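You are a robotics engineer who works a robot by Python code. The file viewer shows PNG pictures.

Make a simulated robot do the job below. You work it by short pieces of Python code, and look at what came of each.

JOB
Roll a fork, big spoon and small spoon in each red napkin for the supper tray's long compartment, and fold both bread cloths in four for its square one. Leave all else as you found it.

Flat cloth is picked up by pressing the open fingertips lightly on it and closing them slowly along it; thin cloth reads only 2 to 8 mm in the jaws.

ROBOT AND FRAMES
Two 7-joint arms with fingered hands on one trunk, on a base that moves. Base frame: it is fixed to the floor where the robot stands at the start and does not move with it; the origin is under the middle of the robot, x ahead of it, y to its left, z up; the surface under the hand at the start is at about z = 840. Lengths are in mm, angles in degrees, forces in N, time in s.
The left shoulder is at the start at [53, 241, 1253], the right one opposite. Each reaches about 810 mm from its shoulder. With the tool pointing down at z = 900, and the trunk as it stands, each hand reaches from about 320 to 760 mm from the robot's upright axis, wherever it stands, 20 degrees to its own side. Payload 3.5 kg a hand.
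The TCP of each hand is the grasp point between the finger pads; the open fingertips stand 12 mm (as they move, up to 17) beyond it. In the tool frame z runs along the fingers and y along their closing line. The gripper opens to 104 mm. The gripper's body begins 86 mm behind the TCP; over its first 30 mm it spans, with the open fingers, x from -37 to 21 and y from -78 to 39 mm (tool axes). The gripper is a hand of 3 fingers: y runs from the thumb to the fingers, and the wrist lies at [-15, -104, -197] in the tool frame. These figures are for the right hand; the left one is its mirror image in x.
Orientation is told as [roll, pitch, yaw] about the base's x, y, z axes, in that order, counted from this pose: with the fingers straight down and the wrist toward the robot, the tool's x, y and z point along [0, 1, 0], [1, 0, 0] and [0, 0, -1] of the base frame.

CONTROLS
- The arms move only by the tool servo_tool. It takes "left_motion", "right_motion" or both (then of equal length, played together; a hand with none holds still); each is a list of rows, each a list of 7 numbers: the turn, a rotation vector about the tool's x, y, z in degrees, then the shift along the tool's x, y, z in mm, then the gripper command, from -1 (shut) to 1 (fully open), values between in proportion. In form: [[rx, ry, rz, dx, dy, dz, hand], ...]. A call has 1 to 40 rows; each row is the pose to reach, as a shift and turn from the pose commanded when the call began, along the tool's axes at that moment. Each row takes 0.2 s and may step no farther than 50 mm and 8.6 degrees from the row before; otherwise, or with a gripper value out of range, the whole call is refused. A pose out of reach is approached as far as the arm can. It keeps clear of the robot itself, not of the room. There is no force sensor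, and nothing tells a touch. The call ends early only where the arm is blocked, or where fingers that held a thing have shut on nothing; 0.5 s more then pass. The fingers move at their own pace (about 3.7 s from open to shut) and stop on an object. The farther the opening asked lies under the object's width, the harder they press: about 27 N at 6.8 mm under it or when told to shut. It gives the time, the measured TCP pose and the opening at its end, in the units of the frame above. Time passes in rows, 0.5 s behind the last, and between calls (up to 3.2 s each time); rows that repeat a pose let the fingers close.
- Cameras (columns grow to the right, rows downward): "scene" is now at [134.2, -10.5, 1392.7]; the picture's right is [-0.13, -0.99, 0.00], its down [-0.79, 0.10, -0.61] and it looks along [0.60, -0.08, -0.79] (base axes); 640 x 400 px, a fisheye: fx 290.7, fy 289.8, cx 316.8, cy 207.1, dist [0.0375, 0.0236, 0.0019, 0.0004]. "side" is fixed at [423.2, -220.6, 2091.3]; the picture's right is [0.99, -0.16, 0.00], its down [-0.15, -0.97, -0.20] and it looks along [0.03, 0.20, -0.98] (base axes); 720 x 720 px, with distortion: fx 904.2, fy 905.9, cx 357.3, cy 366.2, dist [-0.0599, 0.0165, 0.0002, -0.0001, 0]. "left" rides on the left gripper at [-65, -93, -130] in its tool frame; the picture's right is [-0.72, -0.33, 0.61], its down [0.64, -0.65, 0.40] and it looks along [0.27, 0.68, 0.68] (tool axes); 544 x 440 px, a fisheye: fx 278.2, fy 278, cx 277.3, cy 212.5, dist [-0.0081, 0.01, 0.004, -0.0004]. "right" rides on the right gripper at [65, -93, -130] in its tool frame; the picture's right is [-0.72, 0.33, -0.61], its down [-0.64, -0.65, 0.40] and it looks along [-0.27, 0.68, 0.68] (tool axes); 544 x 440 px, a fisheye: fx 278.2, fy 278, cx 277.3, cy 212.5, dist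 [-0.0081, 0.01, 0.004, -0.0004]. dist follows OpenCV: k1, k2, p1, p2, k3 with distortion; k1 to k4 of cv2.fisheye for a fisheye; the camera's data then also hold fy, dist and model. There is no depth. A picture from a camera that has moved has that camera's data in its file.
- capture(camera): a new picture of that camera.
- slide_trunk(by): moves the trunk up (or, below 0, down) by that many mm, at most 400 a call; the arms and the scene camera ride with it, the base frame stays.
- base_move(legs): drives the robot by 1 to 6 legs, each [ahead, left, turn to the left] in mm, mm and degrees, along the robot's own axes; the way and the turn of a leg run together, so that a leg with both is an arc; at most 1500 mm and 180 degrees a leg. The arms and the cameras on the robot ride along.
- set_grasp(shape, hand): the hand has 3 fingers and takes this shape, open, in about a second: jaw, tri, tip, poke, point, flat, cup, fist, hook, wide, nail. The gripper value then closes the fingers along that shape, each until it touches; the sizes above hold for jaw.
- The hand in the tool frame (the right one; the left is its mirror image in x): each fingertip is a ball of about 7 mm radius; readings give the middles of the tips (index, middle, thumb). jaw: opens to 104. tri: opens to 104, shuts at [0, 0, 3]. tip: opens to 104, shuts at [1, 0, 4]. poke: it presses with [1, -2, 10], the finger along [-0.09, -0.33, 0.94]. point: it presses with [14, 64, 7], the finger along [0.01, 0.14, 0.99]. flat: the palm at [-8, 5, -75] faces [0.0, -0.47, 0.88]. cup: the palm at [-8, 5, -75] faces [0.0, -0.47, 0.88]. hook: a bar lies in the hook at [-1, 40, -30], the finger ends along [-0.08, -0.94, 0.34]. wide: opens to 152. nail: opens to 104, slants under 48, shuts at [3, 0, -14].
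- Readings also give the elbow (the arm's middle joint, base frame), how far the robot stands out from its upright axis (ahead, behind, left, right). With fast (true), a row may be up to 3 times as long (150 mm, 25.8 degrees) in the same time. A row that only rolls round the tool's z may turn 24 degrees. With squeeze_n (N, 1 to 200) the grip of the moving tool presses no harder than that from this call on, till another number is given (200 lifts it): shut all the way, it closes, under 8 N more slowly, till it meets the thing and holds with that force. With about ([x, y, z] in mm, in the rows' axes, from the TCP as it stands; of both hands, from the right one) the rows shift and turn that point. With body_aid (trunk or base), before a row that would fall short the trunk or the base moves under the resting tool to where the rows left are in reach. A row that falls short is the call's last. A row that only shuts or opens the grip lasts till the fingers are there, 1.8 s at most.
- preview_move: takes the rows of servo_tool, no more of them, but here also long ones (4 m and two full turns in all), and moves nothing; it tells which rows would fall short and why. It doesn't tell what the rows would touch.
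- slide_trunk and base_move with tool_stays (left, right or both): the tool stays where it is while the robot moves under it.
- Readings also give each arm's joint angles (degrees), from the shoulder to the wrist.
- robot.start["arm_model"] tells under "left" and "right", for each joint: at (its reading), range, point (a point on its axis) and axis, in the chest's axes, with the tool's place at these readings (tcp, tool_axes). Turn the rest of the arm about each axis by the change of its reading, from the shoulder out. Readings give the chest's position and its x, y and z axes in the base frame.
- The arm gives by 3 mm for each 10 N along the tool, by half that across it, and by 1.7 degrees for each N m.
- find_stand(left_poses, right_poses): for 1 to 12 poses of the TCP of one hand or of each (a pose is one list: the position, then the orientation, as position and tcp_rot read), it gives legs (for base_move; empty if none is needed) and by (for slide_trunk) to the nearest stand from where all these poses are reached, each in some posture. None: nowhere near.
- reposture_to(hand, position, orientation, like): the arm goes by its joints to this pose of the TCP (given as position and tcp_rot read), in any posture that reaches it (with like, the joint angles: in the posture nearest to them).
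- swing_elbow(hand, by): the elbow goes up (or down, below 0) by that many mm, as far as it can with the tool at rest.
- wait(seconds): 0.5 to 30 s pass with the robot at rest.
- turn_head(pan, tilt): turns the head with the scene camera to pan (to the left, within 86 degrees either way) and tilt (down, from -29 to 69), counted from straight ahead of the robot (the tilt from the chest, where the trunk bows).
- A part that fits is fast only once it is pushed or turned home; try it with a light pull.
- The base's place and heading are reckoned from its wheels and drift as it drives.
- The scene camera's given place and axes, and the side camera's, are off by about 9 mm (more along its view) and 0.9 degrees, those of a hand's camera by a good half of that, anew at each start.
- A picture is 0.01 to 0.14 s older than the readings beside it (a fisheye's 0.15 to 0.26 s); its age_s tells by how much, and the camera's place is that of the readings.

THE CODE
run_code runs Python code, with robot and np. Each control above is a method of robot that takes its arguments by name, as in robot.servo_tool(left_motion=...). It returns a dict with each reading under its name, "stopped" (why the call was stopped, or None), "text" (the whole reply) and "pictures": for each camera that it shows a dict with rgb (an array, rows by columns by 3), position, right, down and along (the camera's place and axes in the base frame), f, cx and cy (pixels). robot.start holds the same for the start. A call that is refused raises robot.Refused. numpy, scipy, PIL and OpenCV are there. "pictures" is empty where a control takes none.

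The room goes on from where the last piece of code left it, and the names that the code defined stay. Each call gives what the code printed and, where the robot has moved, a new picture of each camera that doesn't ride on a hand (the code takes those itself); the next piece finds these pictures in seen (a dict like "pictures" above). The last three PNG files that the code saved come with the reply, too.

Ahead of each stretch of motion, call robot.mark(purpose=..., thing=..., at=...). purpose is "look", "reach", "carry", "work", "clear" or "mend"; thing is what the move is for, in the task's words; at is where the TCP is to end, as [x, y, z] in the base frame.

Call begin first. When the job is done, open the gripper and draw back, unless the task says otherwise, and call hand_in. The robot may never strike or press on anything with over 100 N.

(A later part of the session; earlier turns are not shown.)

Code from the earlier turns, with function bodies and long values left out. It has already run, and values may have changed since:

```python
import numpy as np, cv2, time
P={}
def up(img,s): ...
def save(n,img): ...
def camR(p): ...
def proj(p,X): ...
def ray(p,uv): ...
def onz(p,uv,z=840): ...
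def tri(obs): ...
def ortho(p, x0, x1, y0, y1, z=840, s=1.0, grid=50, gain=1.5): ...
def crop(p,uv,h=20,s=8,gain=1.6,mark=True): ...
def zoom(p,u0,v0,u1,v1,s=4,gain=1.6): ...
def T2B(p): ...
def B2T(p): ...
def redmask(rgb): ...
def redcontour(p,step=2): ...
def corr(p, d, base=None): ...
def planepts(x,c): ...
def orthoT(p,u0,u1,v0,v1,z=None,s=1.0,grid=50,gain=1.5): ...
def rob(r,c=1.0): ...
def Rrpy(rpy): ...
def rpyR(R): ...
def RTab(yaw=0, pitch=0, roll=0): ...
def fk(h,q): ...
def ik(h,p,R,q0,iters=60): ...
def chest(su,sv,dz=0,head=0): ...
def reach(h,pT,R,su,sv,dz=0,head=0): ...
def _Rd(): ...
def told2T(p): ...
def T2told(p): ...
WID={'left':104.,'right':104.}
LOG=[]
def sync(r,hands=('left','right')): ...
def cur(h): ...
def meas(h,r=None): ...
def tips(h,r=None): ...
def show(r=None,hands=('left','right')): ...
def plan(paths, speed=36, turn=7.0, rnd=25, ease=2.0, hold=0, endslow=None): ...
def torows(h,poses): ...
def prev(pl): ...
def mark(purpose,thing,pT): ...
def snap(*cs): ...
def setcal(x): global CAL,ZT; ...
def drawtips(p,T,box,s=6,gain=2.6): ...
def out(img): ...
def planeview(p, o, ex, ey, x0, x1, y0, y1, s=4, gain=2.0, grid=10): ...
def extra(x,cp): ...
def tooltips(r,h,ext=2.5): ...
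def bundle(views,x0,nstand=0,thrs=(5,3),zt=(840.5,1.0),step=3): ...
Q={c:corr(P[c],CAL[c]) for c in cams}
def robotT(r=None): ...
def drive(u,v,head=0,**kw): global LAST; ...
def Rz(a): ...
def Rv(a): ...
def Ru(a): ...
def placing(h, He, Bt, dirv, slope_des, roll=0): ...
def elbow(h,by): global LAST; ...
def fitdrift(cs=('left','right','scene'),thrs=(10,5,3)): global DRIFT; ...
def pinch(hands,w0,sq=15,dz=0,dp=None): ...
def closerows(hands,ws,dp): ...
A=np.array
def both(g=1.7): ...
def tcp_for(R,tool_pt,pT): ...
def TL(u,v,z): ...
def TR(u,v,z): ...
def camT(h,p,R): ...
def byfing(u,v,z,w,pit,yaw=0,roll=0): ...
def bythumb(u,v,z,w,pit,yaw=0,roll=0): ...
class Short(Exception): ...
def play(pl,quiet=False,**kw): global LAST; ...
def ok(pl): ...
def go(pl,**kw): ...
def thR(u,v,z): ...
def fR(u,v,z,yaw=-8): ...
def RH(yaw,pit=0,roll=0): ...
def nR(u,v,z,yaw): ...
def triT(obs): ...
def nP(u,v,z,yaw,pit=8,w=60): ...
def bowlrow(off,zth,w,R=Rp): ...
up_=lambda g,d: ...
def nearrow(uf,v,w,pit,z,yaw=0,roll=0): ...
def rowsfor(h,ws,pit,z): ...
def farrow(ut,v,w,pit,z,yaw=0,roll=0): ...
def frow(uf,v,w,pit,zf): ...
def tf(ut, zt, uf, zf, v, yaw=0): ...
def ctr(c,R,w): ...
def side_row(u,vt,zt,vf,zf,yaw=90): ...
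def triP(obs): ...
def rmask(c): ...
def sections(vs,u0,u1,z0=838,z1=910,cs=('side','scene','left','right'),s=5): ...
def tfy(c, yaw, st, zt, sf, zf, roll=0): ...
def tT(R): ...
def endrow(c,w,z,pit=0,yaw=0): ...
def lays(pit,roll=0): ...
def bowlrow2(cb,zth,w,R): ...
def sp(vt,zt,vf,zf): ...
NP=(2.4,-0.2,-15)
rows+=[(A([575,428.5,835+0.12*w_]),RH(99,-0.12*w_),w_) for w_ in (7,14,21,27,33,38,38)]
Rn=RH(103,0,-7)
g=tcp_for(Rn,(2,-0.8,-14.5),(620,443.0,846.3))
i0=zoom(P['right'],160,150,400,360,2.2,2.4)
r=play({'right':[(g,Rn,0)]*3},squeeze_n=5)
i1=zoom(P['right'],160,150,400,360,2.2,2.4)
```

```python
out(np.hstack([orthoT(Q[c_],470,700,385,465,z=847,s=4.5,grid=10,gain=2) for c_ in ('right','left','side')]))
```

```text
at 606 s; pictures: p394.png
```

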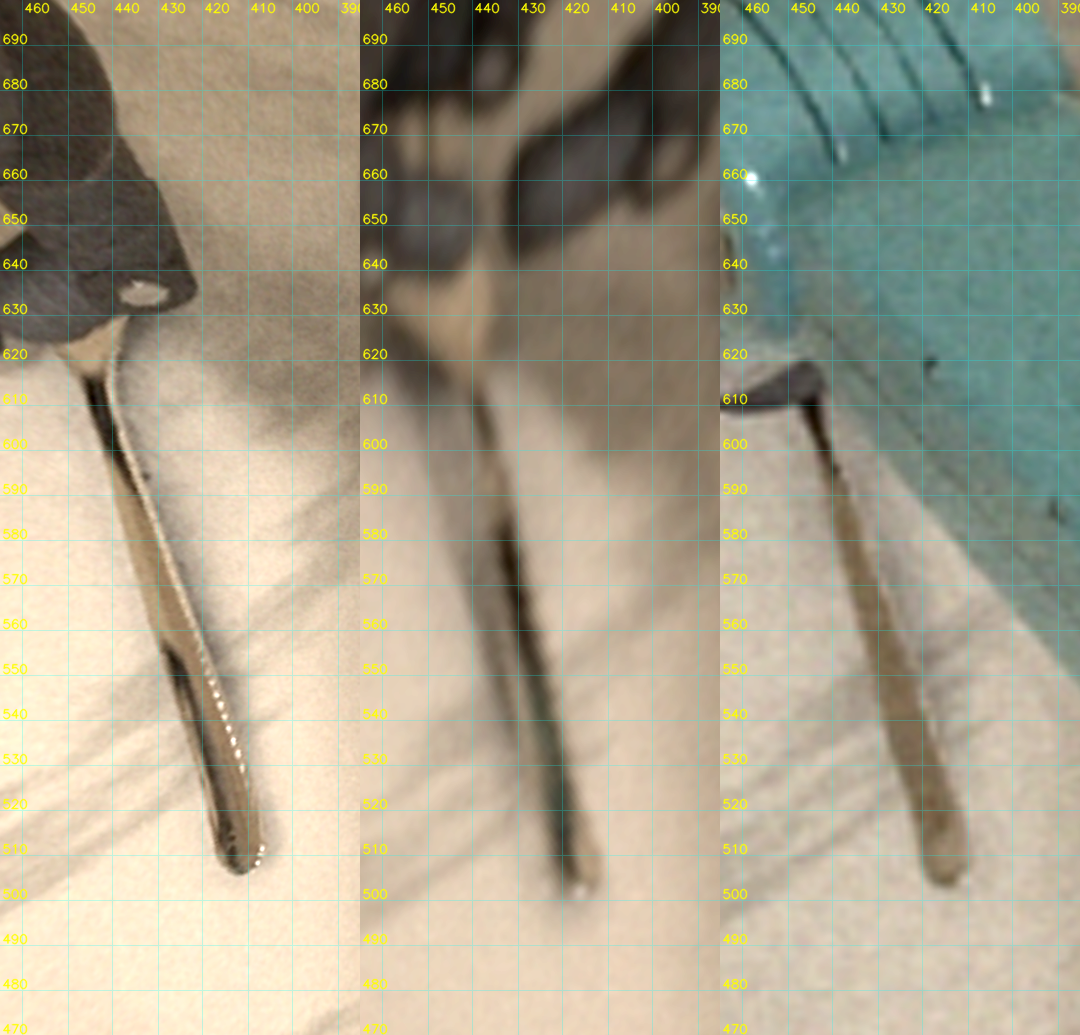

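```python
Rn=RH(104,0,0)
g=tcp_for(Rn,NP,(581,432.2,846.3)); print(g)
mark('mend','second fork',g)
go(plan({'right':[(g+[6,1.5,16],Rn,18),(g,Rn,17)]},speed=[12,6],ease=1.2),squeeze_n=5); print(tips('right').round(1))
r=play({'right':[(g,Rn,0)]*3},squeeze_n=5); print(tips('right').round(1))
snap('right'); i1=zoom(P['right'],140,100,400,360,2.5,2.4)
if r['right_width']>3:
    mark('carry','second fork',(385,185,850))
    try:
        play({'right':[(g+[0,0,8*i],Rn,0) for i in range(1,6)]})
    except Short: pass
snap('left','right','side'); out(np.hstack([i1,zoom(P['right'],140,100,400,360,2.5,2.4)])); both(2)
```

```text
[583.28032536 432.97467169 831.3       ]
8 rows: every row is in reach
right T [583.8 433.6 832.9] err [0.5 0.6 1.6] rot err 0.2 w 17.7 tips [[3.2, 15.8, -14.2], [-7.8, -3.5, -46.7], [1.8, -17.0, -14.2]] q [49, 16, -55, 35, 90, -53, -79] elbow [ 433.  171. 1154.]
t 608.1
[[576.9 448.2 847.1]
 [592.1 432.  879.6]
 [586.1 416.6 847.1]]
right T [583.  433.5 832.5] err [-0.3  0.5  1.2] rot err 0.1 w 5.9 tips [[4.6, 7.5, -13.5], [-8.0, -3.4, -54.5], [3.8, -10.7, -15.7]] q [49, 16, -55, 35, 90, -53, -79] elbow [ 433.  171. 1154.]
t 609.8
[[576.7 439.7 846. ]
 [591.6 432.1 887. ]
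 [581.9 422.2 848.2]]
right T [582.9 432.7 871.2] err [-0.4 -0.3 -0.1] rot err 0.2 w 5.3 tips [[4.6, 7.5, -13.5], [-8.7, -4.1, -56.5], [3.8, -10.7, -15.7]] q [49, 23, -56, 51, 86, -55, -66] elbow [ 444.  138. 1159.]
t 611.3
at 611 s; pictures: scene, side, p395.png, p396.png
```

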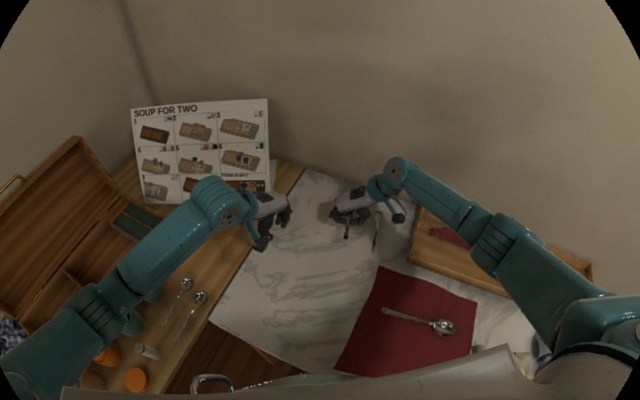

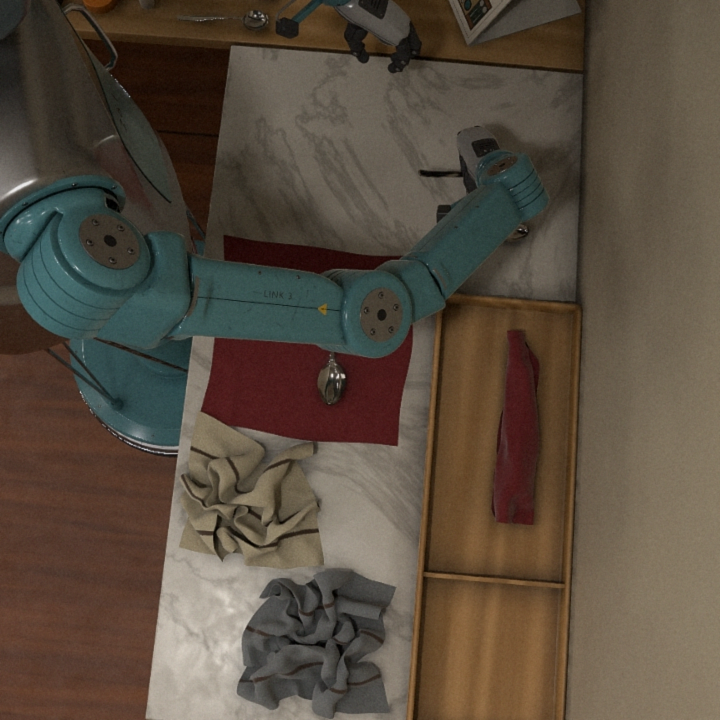

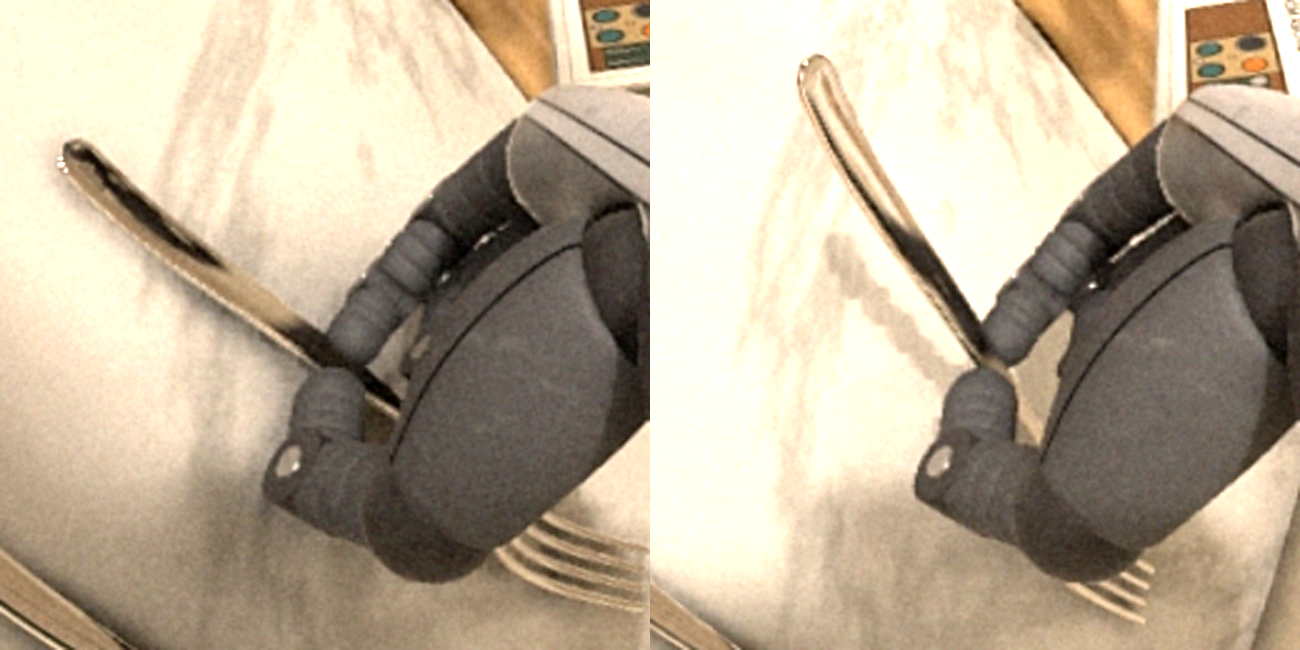

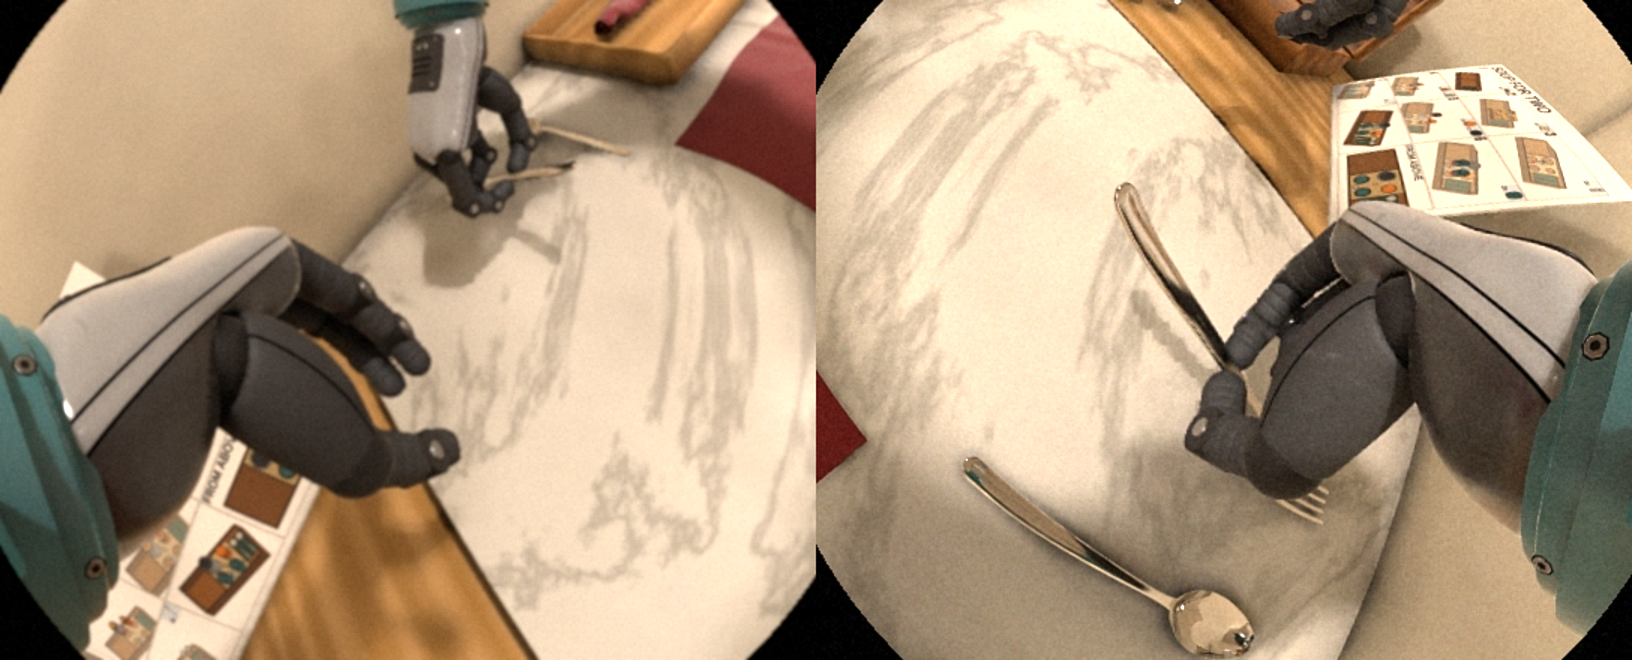

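```python
p,R,w=cur('right')
try:
    go(plan({'right':[(p+[0,0,40],R,0),(p+[-10,-8,84],RH(98,0),0)]},speed=[8,8],ease=1.5))
except Short: pass
snap('left','right','side','scene'); both(2)
```

```text
13 rows: every row is in reach
STOPPED: stopped in row 13 (right hand): the held thing left the tool; the commanded pose is now the measured one
right T [572.9 425.4 954.4] err [-0.3  0.5 -0.9] rot err 0.3 w 0.0 tips [[4.4, 4.7, -14.0], [-9.2, -3.1, -47.7], [2.7, -7.2, -15.1]] q [51, 35, -58, 76, 80, -57, -41] elbow [ 463.   84. 1183.]
t 614.1
STOPPED stopped in row 13 (right hand): the held thing left the tool; the commanded pose is now the measured one []
at 614 s; pictures: scene, side, p397.png
```

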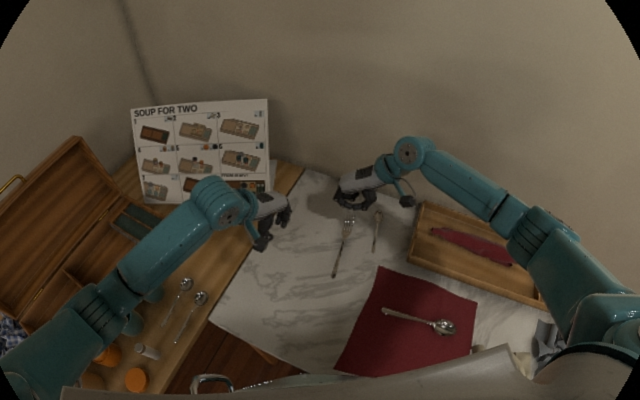

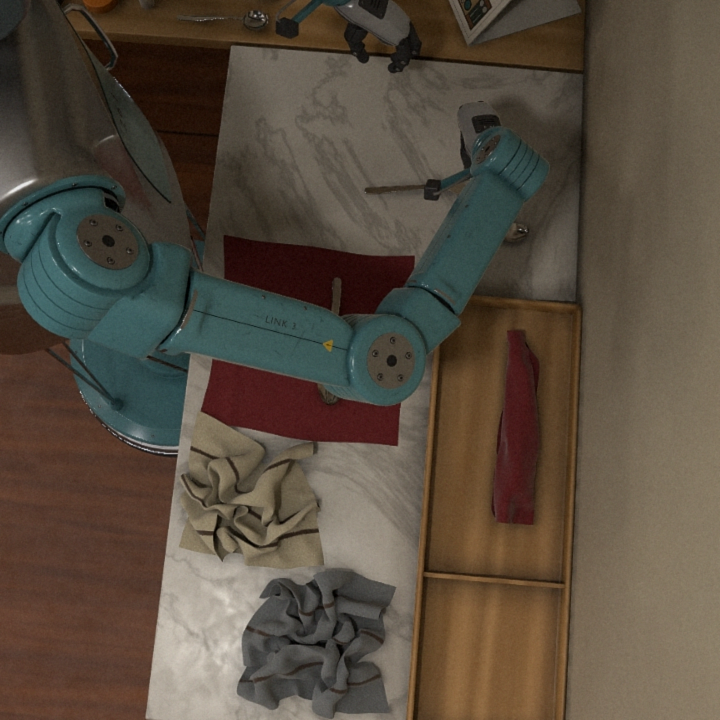

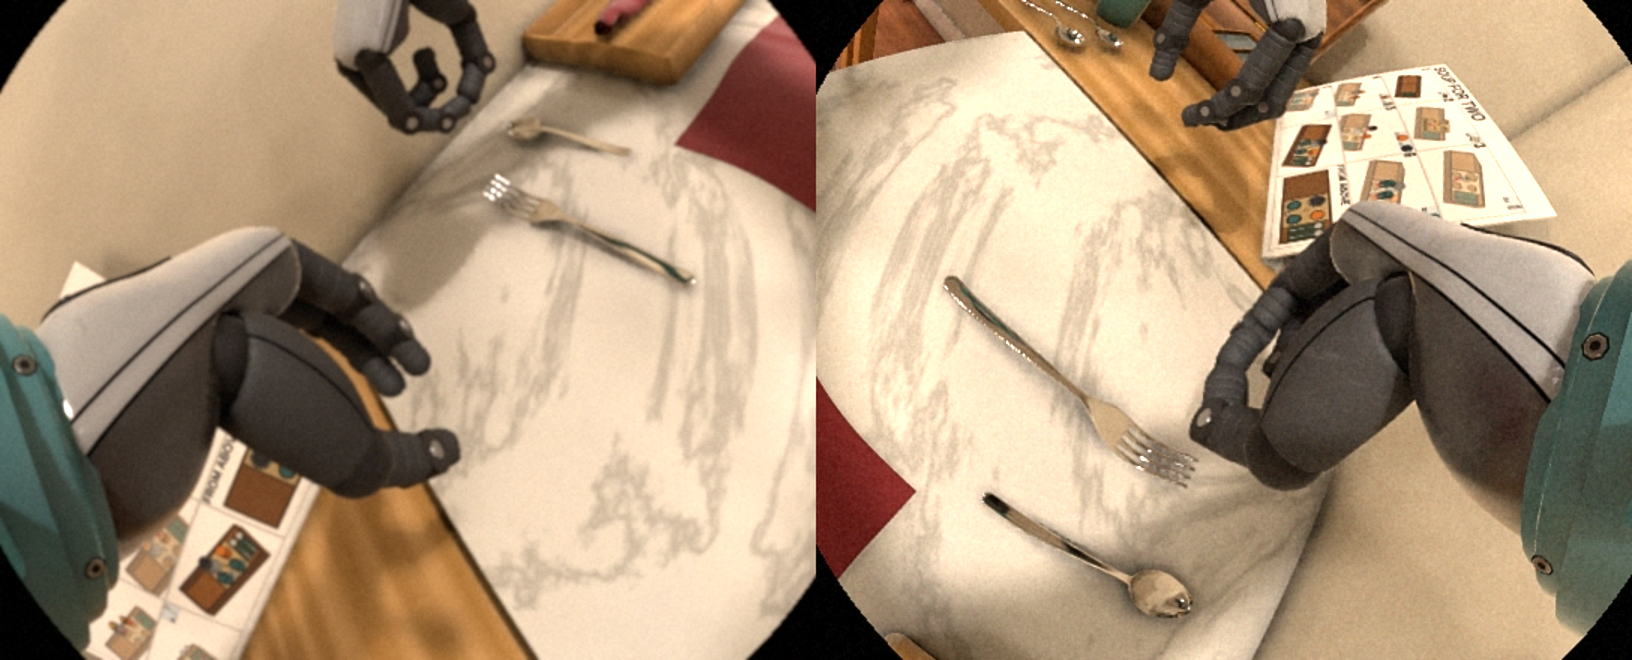

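```python
r=robot.set_grasp(shape='jaw',hand='right'); LAST=r; LOG.append(r); WID['right']=104; show(r,('right',))
snap('left','right','side','scene')
out(np.hstack([orthoT(Q[c_],420,650,380,460,z=846,s=4.5,grid=10,gain=2) for c_ in ('right','left','side')]))
```

```text
right T [572.9 425.4 954.3] err [ 0.   0.  -0.1] rot err 0.0 w 93.6 tips [[4.5, 56.9, 2.0], [-11.3, 50.0, 4.0], [0.4, -57.7, 2.5]] q [51, 35, -58, 76, 80, -57, -41] elbow [ 463.   84. 1183.]
t 615.0
at 615 s; pictures: scene, side, p398.png
```

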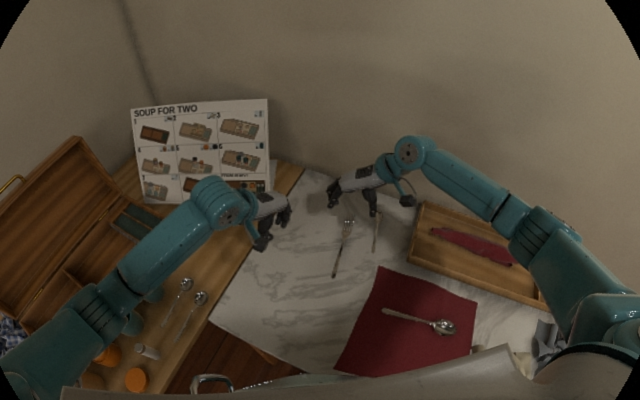

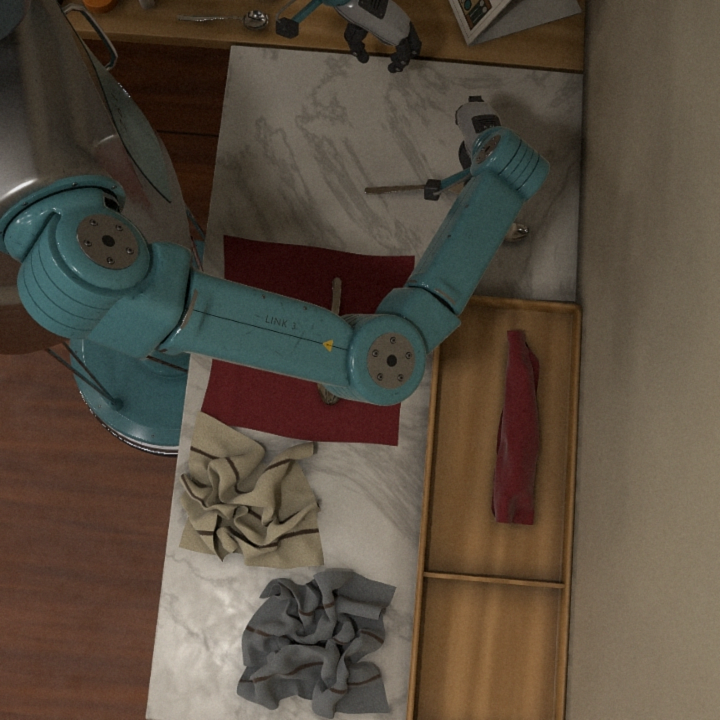

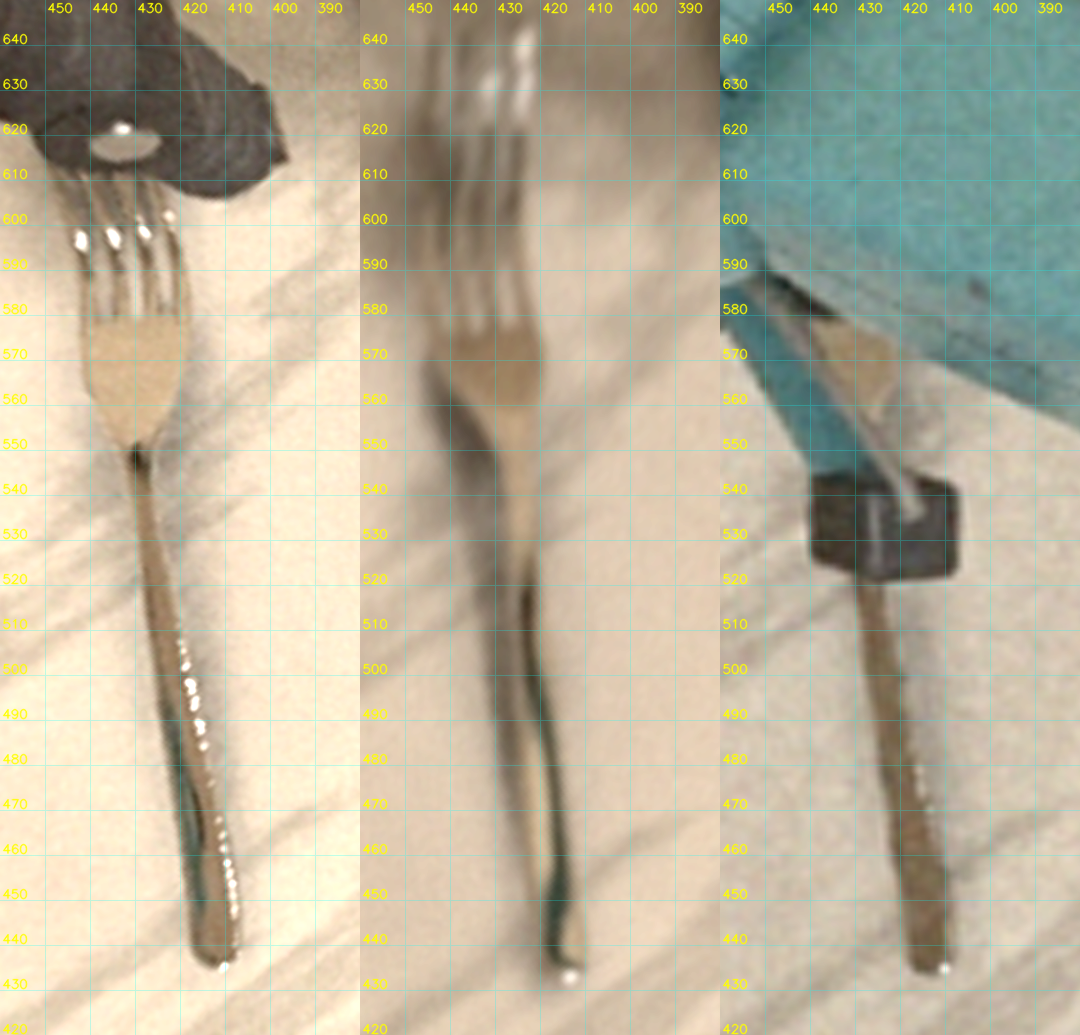

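```python
g=A([518,423.3,851.4])
mark('mend','second fork',g)
go(plan({'right':[(g+[4,0,30],RH(97.7,0),24),(g+[0,0,10],RH(97.7,-1),18),(g,RH(97.7,-1),18)]},speed=[12,10,5],ease=1.2),squeeze_n=8); print(tips('right').round(1))
Rn=RH(97.7,-4); g2=g+[0,0,-0.8]
r=play({'right':[(g+[0,0,-0.4],RH(97.7,-2.5),13),(g2,Rn,0),(g2,Rn,0),(g2,Rn,0)]},squeeze_n=8); print(tips('right').round(1))
snap('right'); i1=zoom(P['right'],100,130,400,380,2.5,2.4)
if r['right_width']>3:
    mark('carry','second fork',(385,185,862))
    try:
        play({'right':[(g2+[0,0,dz_],Rn,0) for dz_ in (4,10,17,24)]})
    except Short: pass
snap('left','right','side'); out(np.hstack([i1,zoom(P['right'],100,130,400,380,2.5,2.4)])); both(2)
```

```text
20 rows: every row is in reach
right T [518.4 423.9 852.8] err [0.4 0.6 1.4] rot err 0.3 w 17.4 tips [[5.5, 16.2, 4.4], [-11.3, 16.5, 3.5], [0.5, -16.7, 3.1]] q [40, 31, -60, 74, 75, -44, -44] elbow [ 427.   82. 1137.]
t 619.5
[[510.7 439.3 848.7]
 [527.3 441.9 849.7]
 [520.1 407.4 849.3]]
right T [518.3 423.5 851.5] err [0.3 0.2 0.9] rot err 0.2 w 11.8 tips [[5.4, 9.7, 2.7], [-12.0, 11.6, 2.7], [0.4, -8.9, 0.9]] q [38, 32, -59, 73, 79, -42, -48] elbow [ 424.   77. 1134.]
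t 620.5
[[511.6 432.6 849.5]
 [528.6 436.8 849.6]
 [519.  414.7 850. ]]
STOPPED: stopped in row 4 (right hand): the held thing left the tool; the commanded pose is now the measured one
right T [517.6 422.8 874.2] err [-0.4 -0.5 -0.4] rot err 0.3 w 0.0 tips [[6.0, 5.0, 5.6], [-11.5, 4.8, 3.3], [0.1, -5.8, 3.0]] q [39, 34, -59, 78, 77, -44, -43] elbow [ 429.   68. 1141.]
t 621.8
STOPPED stopped in row 4 (right hand): the held thing left the tool; the commanded pose is now the measured one []
at 622 s; pictures: scene, side, p399.png, p400.png
```

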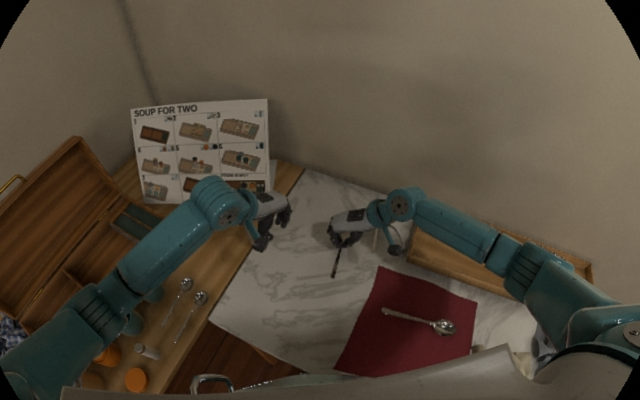

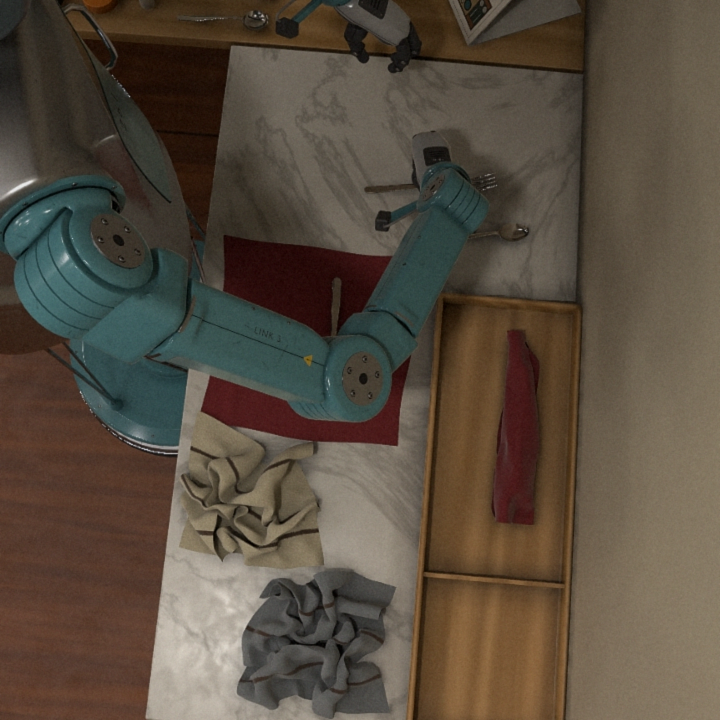

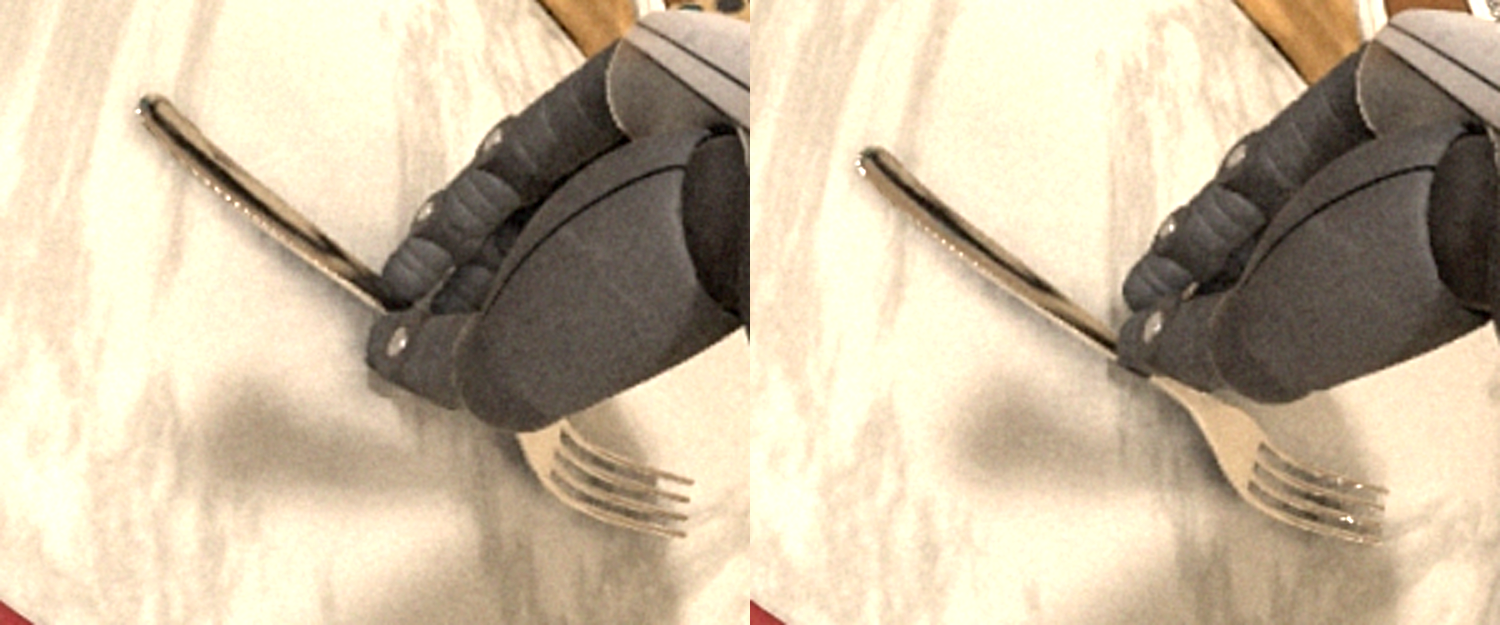

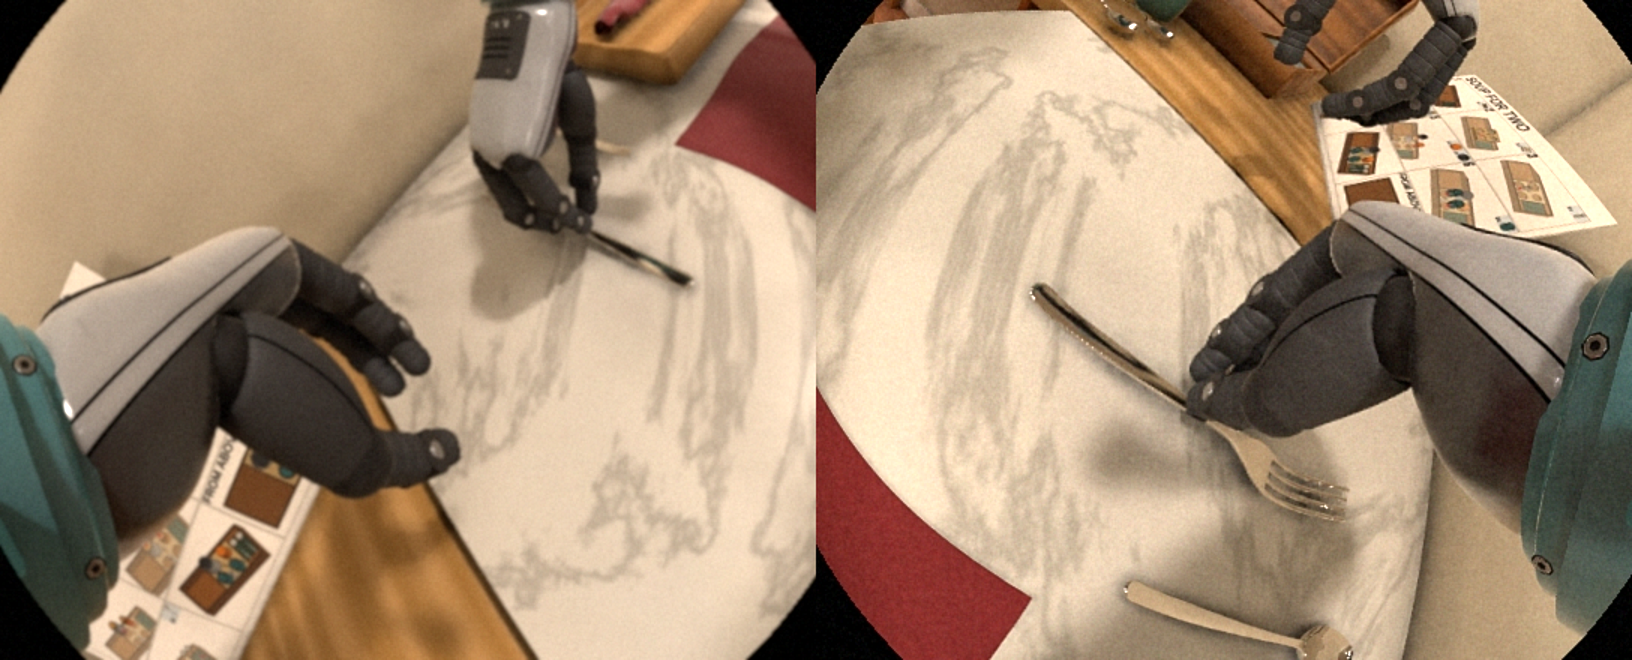

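```python
out(np.hstack([orthoT(Q[c_],420,650,380,460,z=847,s=4.5,grid=10,gain=2) for c_ in ('right','side')]))
def npose(u,v,z,yaw,pit=0,w=0):
    R=RH(yaw,pit); return (tcp_for(R,NP,(u,v,z)),R,w)
test=[npose(450,432,870,90),npose(400,440,870,40),npose(384,435,870,0),npose(384,300,870,0),npose(384,185,868,0)]
ok(plan({'right':test},speed=25,turn=7))
print([round(reach('right',p_,R_,53,288,90,31.5)[0]) for p_,R_,_ in test])
```

```text
28 rows: every row is in reach
[50, 39, 16, 19, 15]
at 622 s; pictures: scene, side, p401.png
```

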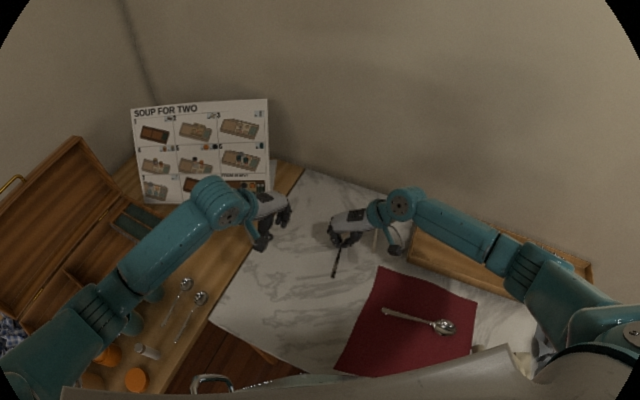

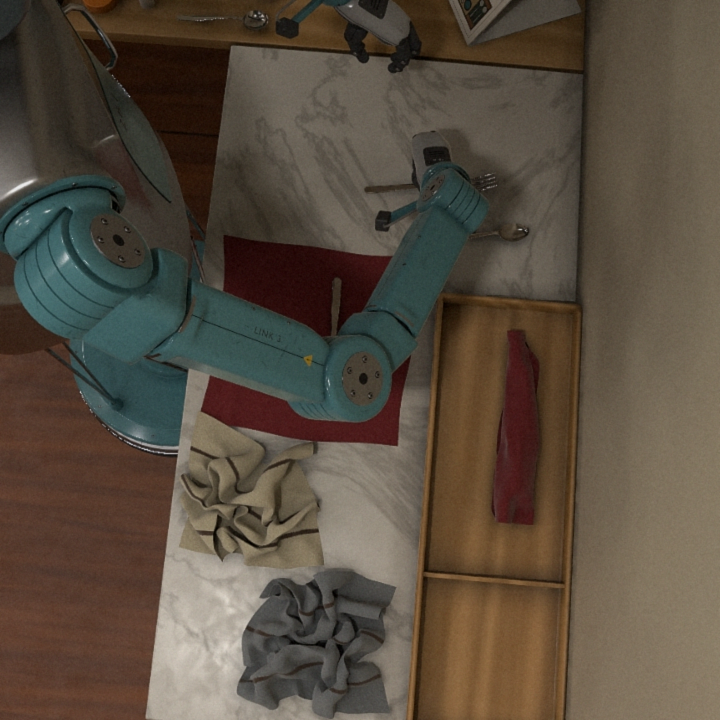

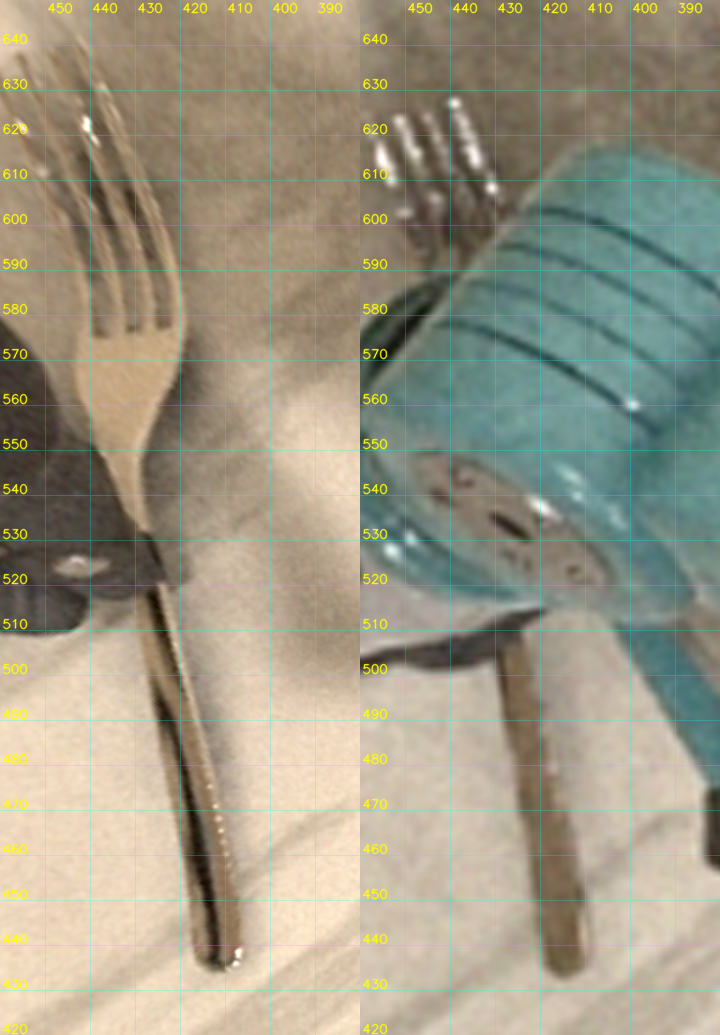

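```python
r=robot.set_grasp(shape='nail',hand='right'); LAST=r; LOG.append(r); WID['right']=104
Rn=RH(98.3,0); g=tcp_for(Rn,NP,(519.5,425.0,846.3))
mark('mend','second fork',g)
go(plan({'right':[(g+[0,0,30],Rn,44),(g+[0,0,12],Rn,17),(g,Rn,17)]},speed=[12,10,5],ease=1.2),squeeze_n=5); print(tips('right').round(1))
r=play({'right':[(g,Rn,0)]*3},squeeze_n=5); print(tips('right').round(1))
if r['right_width']>3:
    mark('carry','second fork',npose(384,185,853,0)[0])
    go(plan({'right':[npose(519,425,853,98.3),npose(460,428,854,92),npose(410,440,854,45),npose(385,432,854,2),npose(384,412,854,0)]},speed=[4,14,14,12,8],turn=5,ease=2))
snap('left','right','side','scene'); both(2)
out(orthoT(Q['right'],300,480,250,520,z=846,s=4,grid=20,gain=2))
```

```text
20 rows: every row is in reach
right T [522.1 425.8 832.3] err [0.3 0.3 1. ] rot err 0.0 w 17.1 tips [[2.6, 13.7, -15.6], [-9.7, -3.8, -49.7], [2.4, -16.3, -16.1]] q [40, 28, -60, 67, 76, -44, -49] elbow [ 422.   99. 1131.]
t 627.3
[[517.6 439.  847.9]
 [532.3 423.4 882. ]
 [522.1 409.3 848.4]]
right T [521.9 426.1 832.7] err [0.  0.5 1.4] rot err 0.0 w 5.3 tips [[4.6, 8.2, -14.3], [-8.6, -4.1, -53.6], [1.6, -10.5, -16.5]] q [40, 28, -60, 67, 76, -44, -49] elbow [ 422.   99. 1131.]
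t 629.0
[[516.1 433.5 847. ]
 [531.  423.2 886.3]
 [521.8 415.4 849.2]]
29 rows: every row is in reach
right T [383.9 410.1 839.3] err [-0.3  0.5  0.3] rot err 0.3 w 2.5 tips [[4.2, 7.4, -13.7], [-9.3, -2.6, -57.3], [3.3, -12.0, -14.6]] q [2, 3, -46, 97, -34, -87, 77] elbow [ 221.  120. 1042.]
t 635.2
at 635 s; pictures: scene, side, p402.png, p403.png
```

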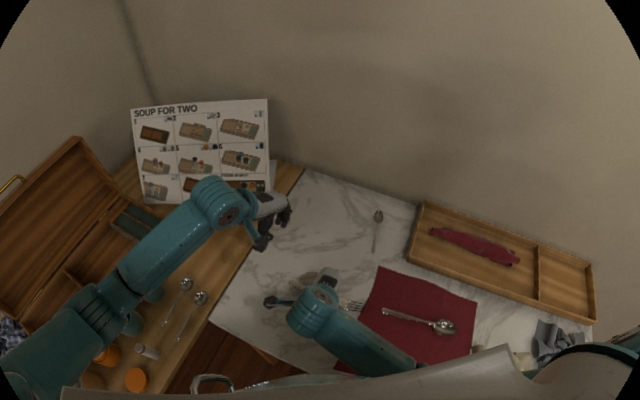

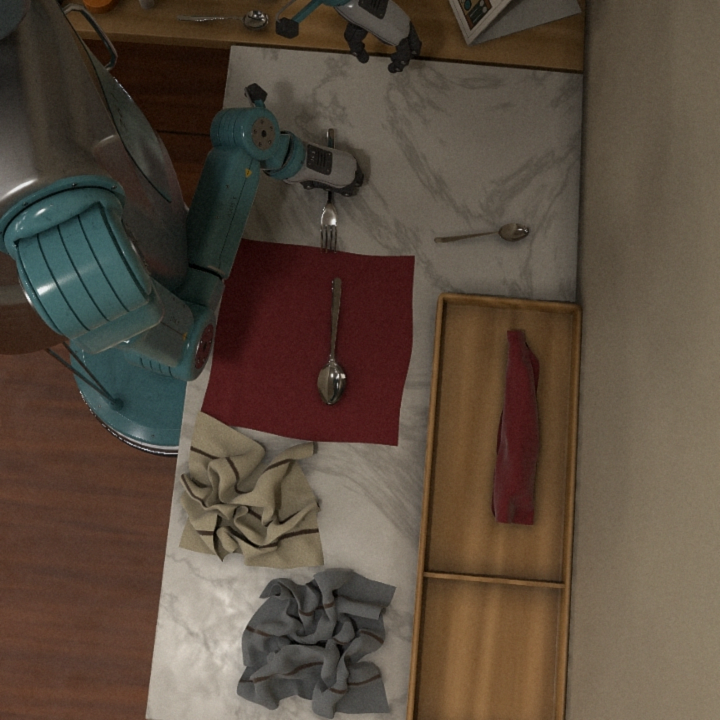

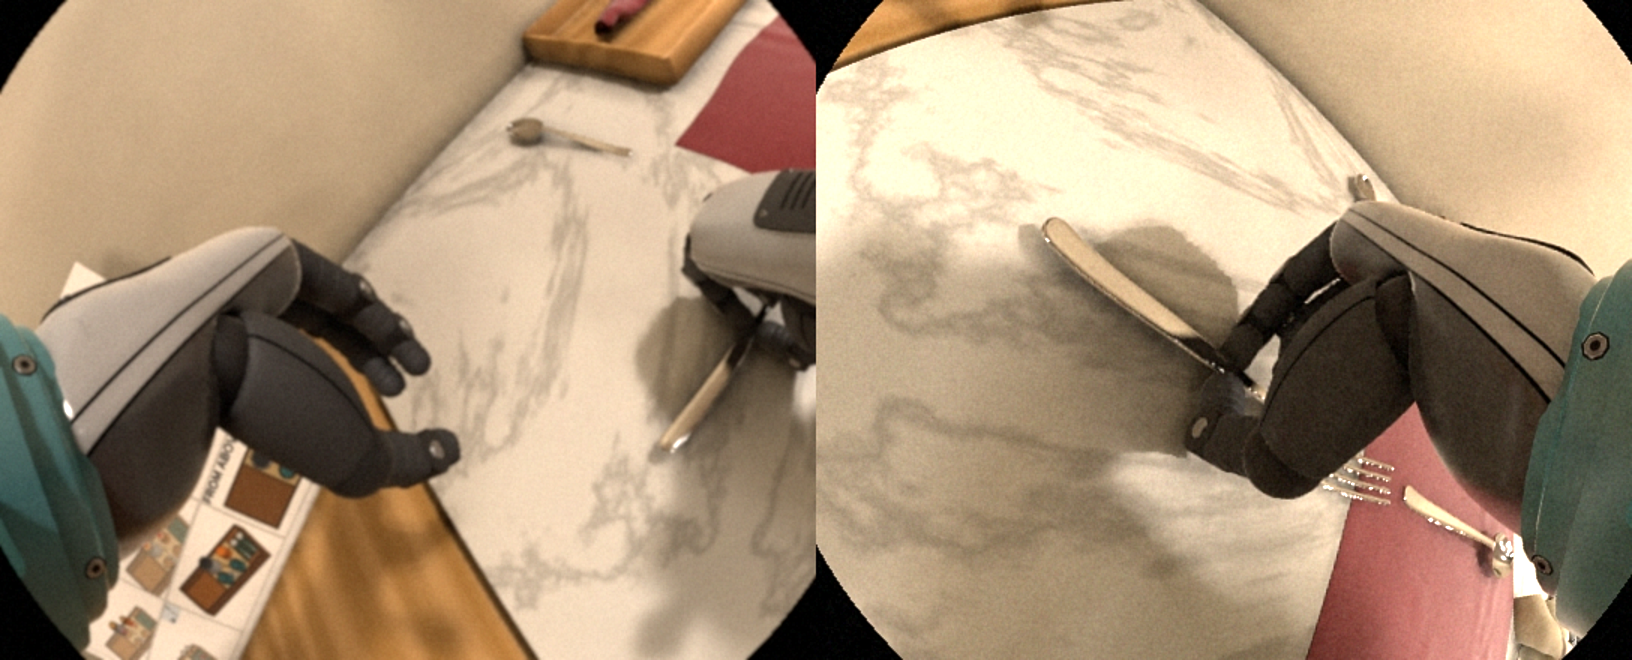

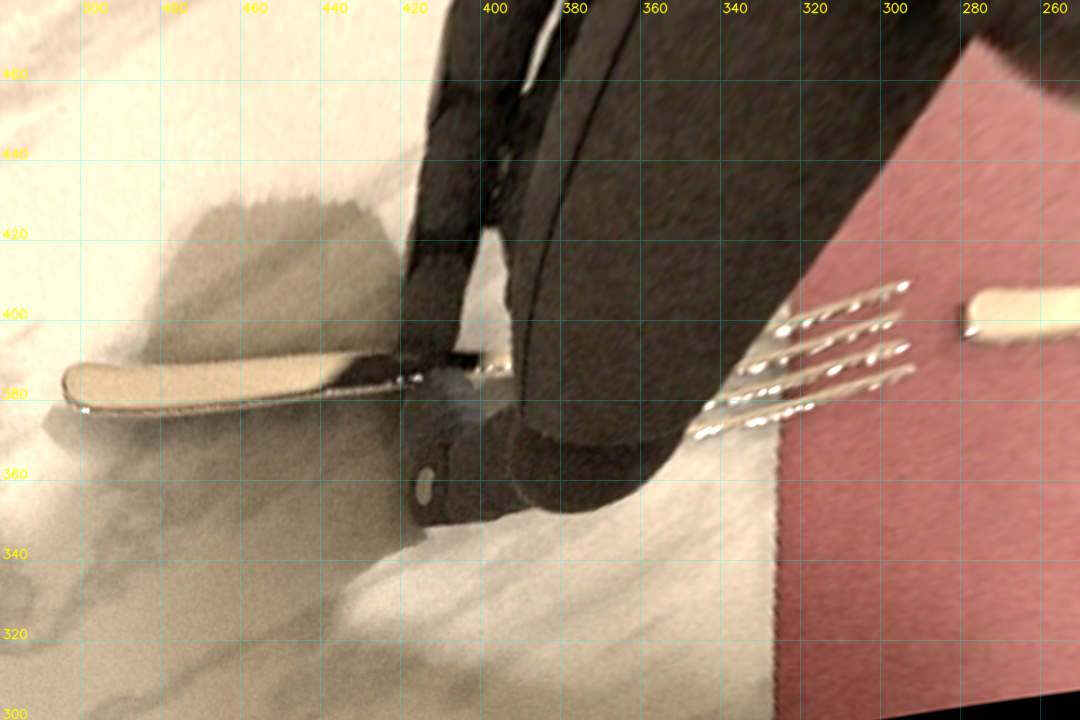

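```python
out(orthoT(Q['side'],300,480,250,520,z=846,s=4,grid=20,gain=2))
go(plan({'right':[npose(379,398,854,-2),npose(377,352,854,-3)]},speed=[6,8],turn=3,ease=1.5))
snap('left','right','side','scene')
out(orthoT(Q['side'],300,480,220,490,z=846,s=4,grid=20,gain=2)); out(zoom(P['right'],250,200,544,440,s=4,gain=2))
```

```text
10 rows: every row is in reach
right T [376.8 349.8 839.3] err [-0.2  0.2  0.3] rot err 0.2 w 2.5 tips [[4.2, 7.4, -13.7], [-9.3, -2.6, -57.3], [3.3, -12.0, -14.6]] q [-5, 10, -44, 107, -35, -88, 79] elbow [ 206.   69. 1043.]
t 637.4
at 637 s; pictures: scene, side, p404.png, p405.png, p406.png
```

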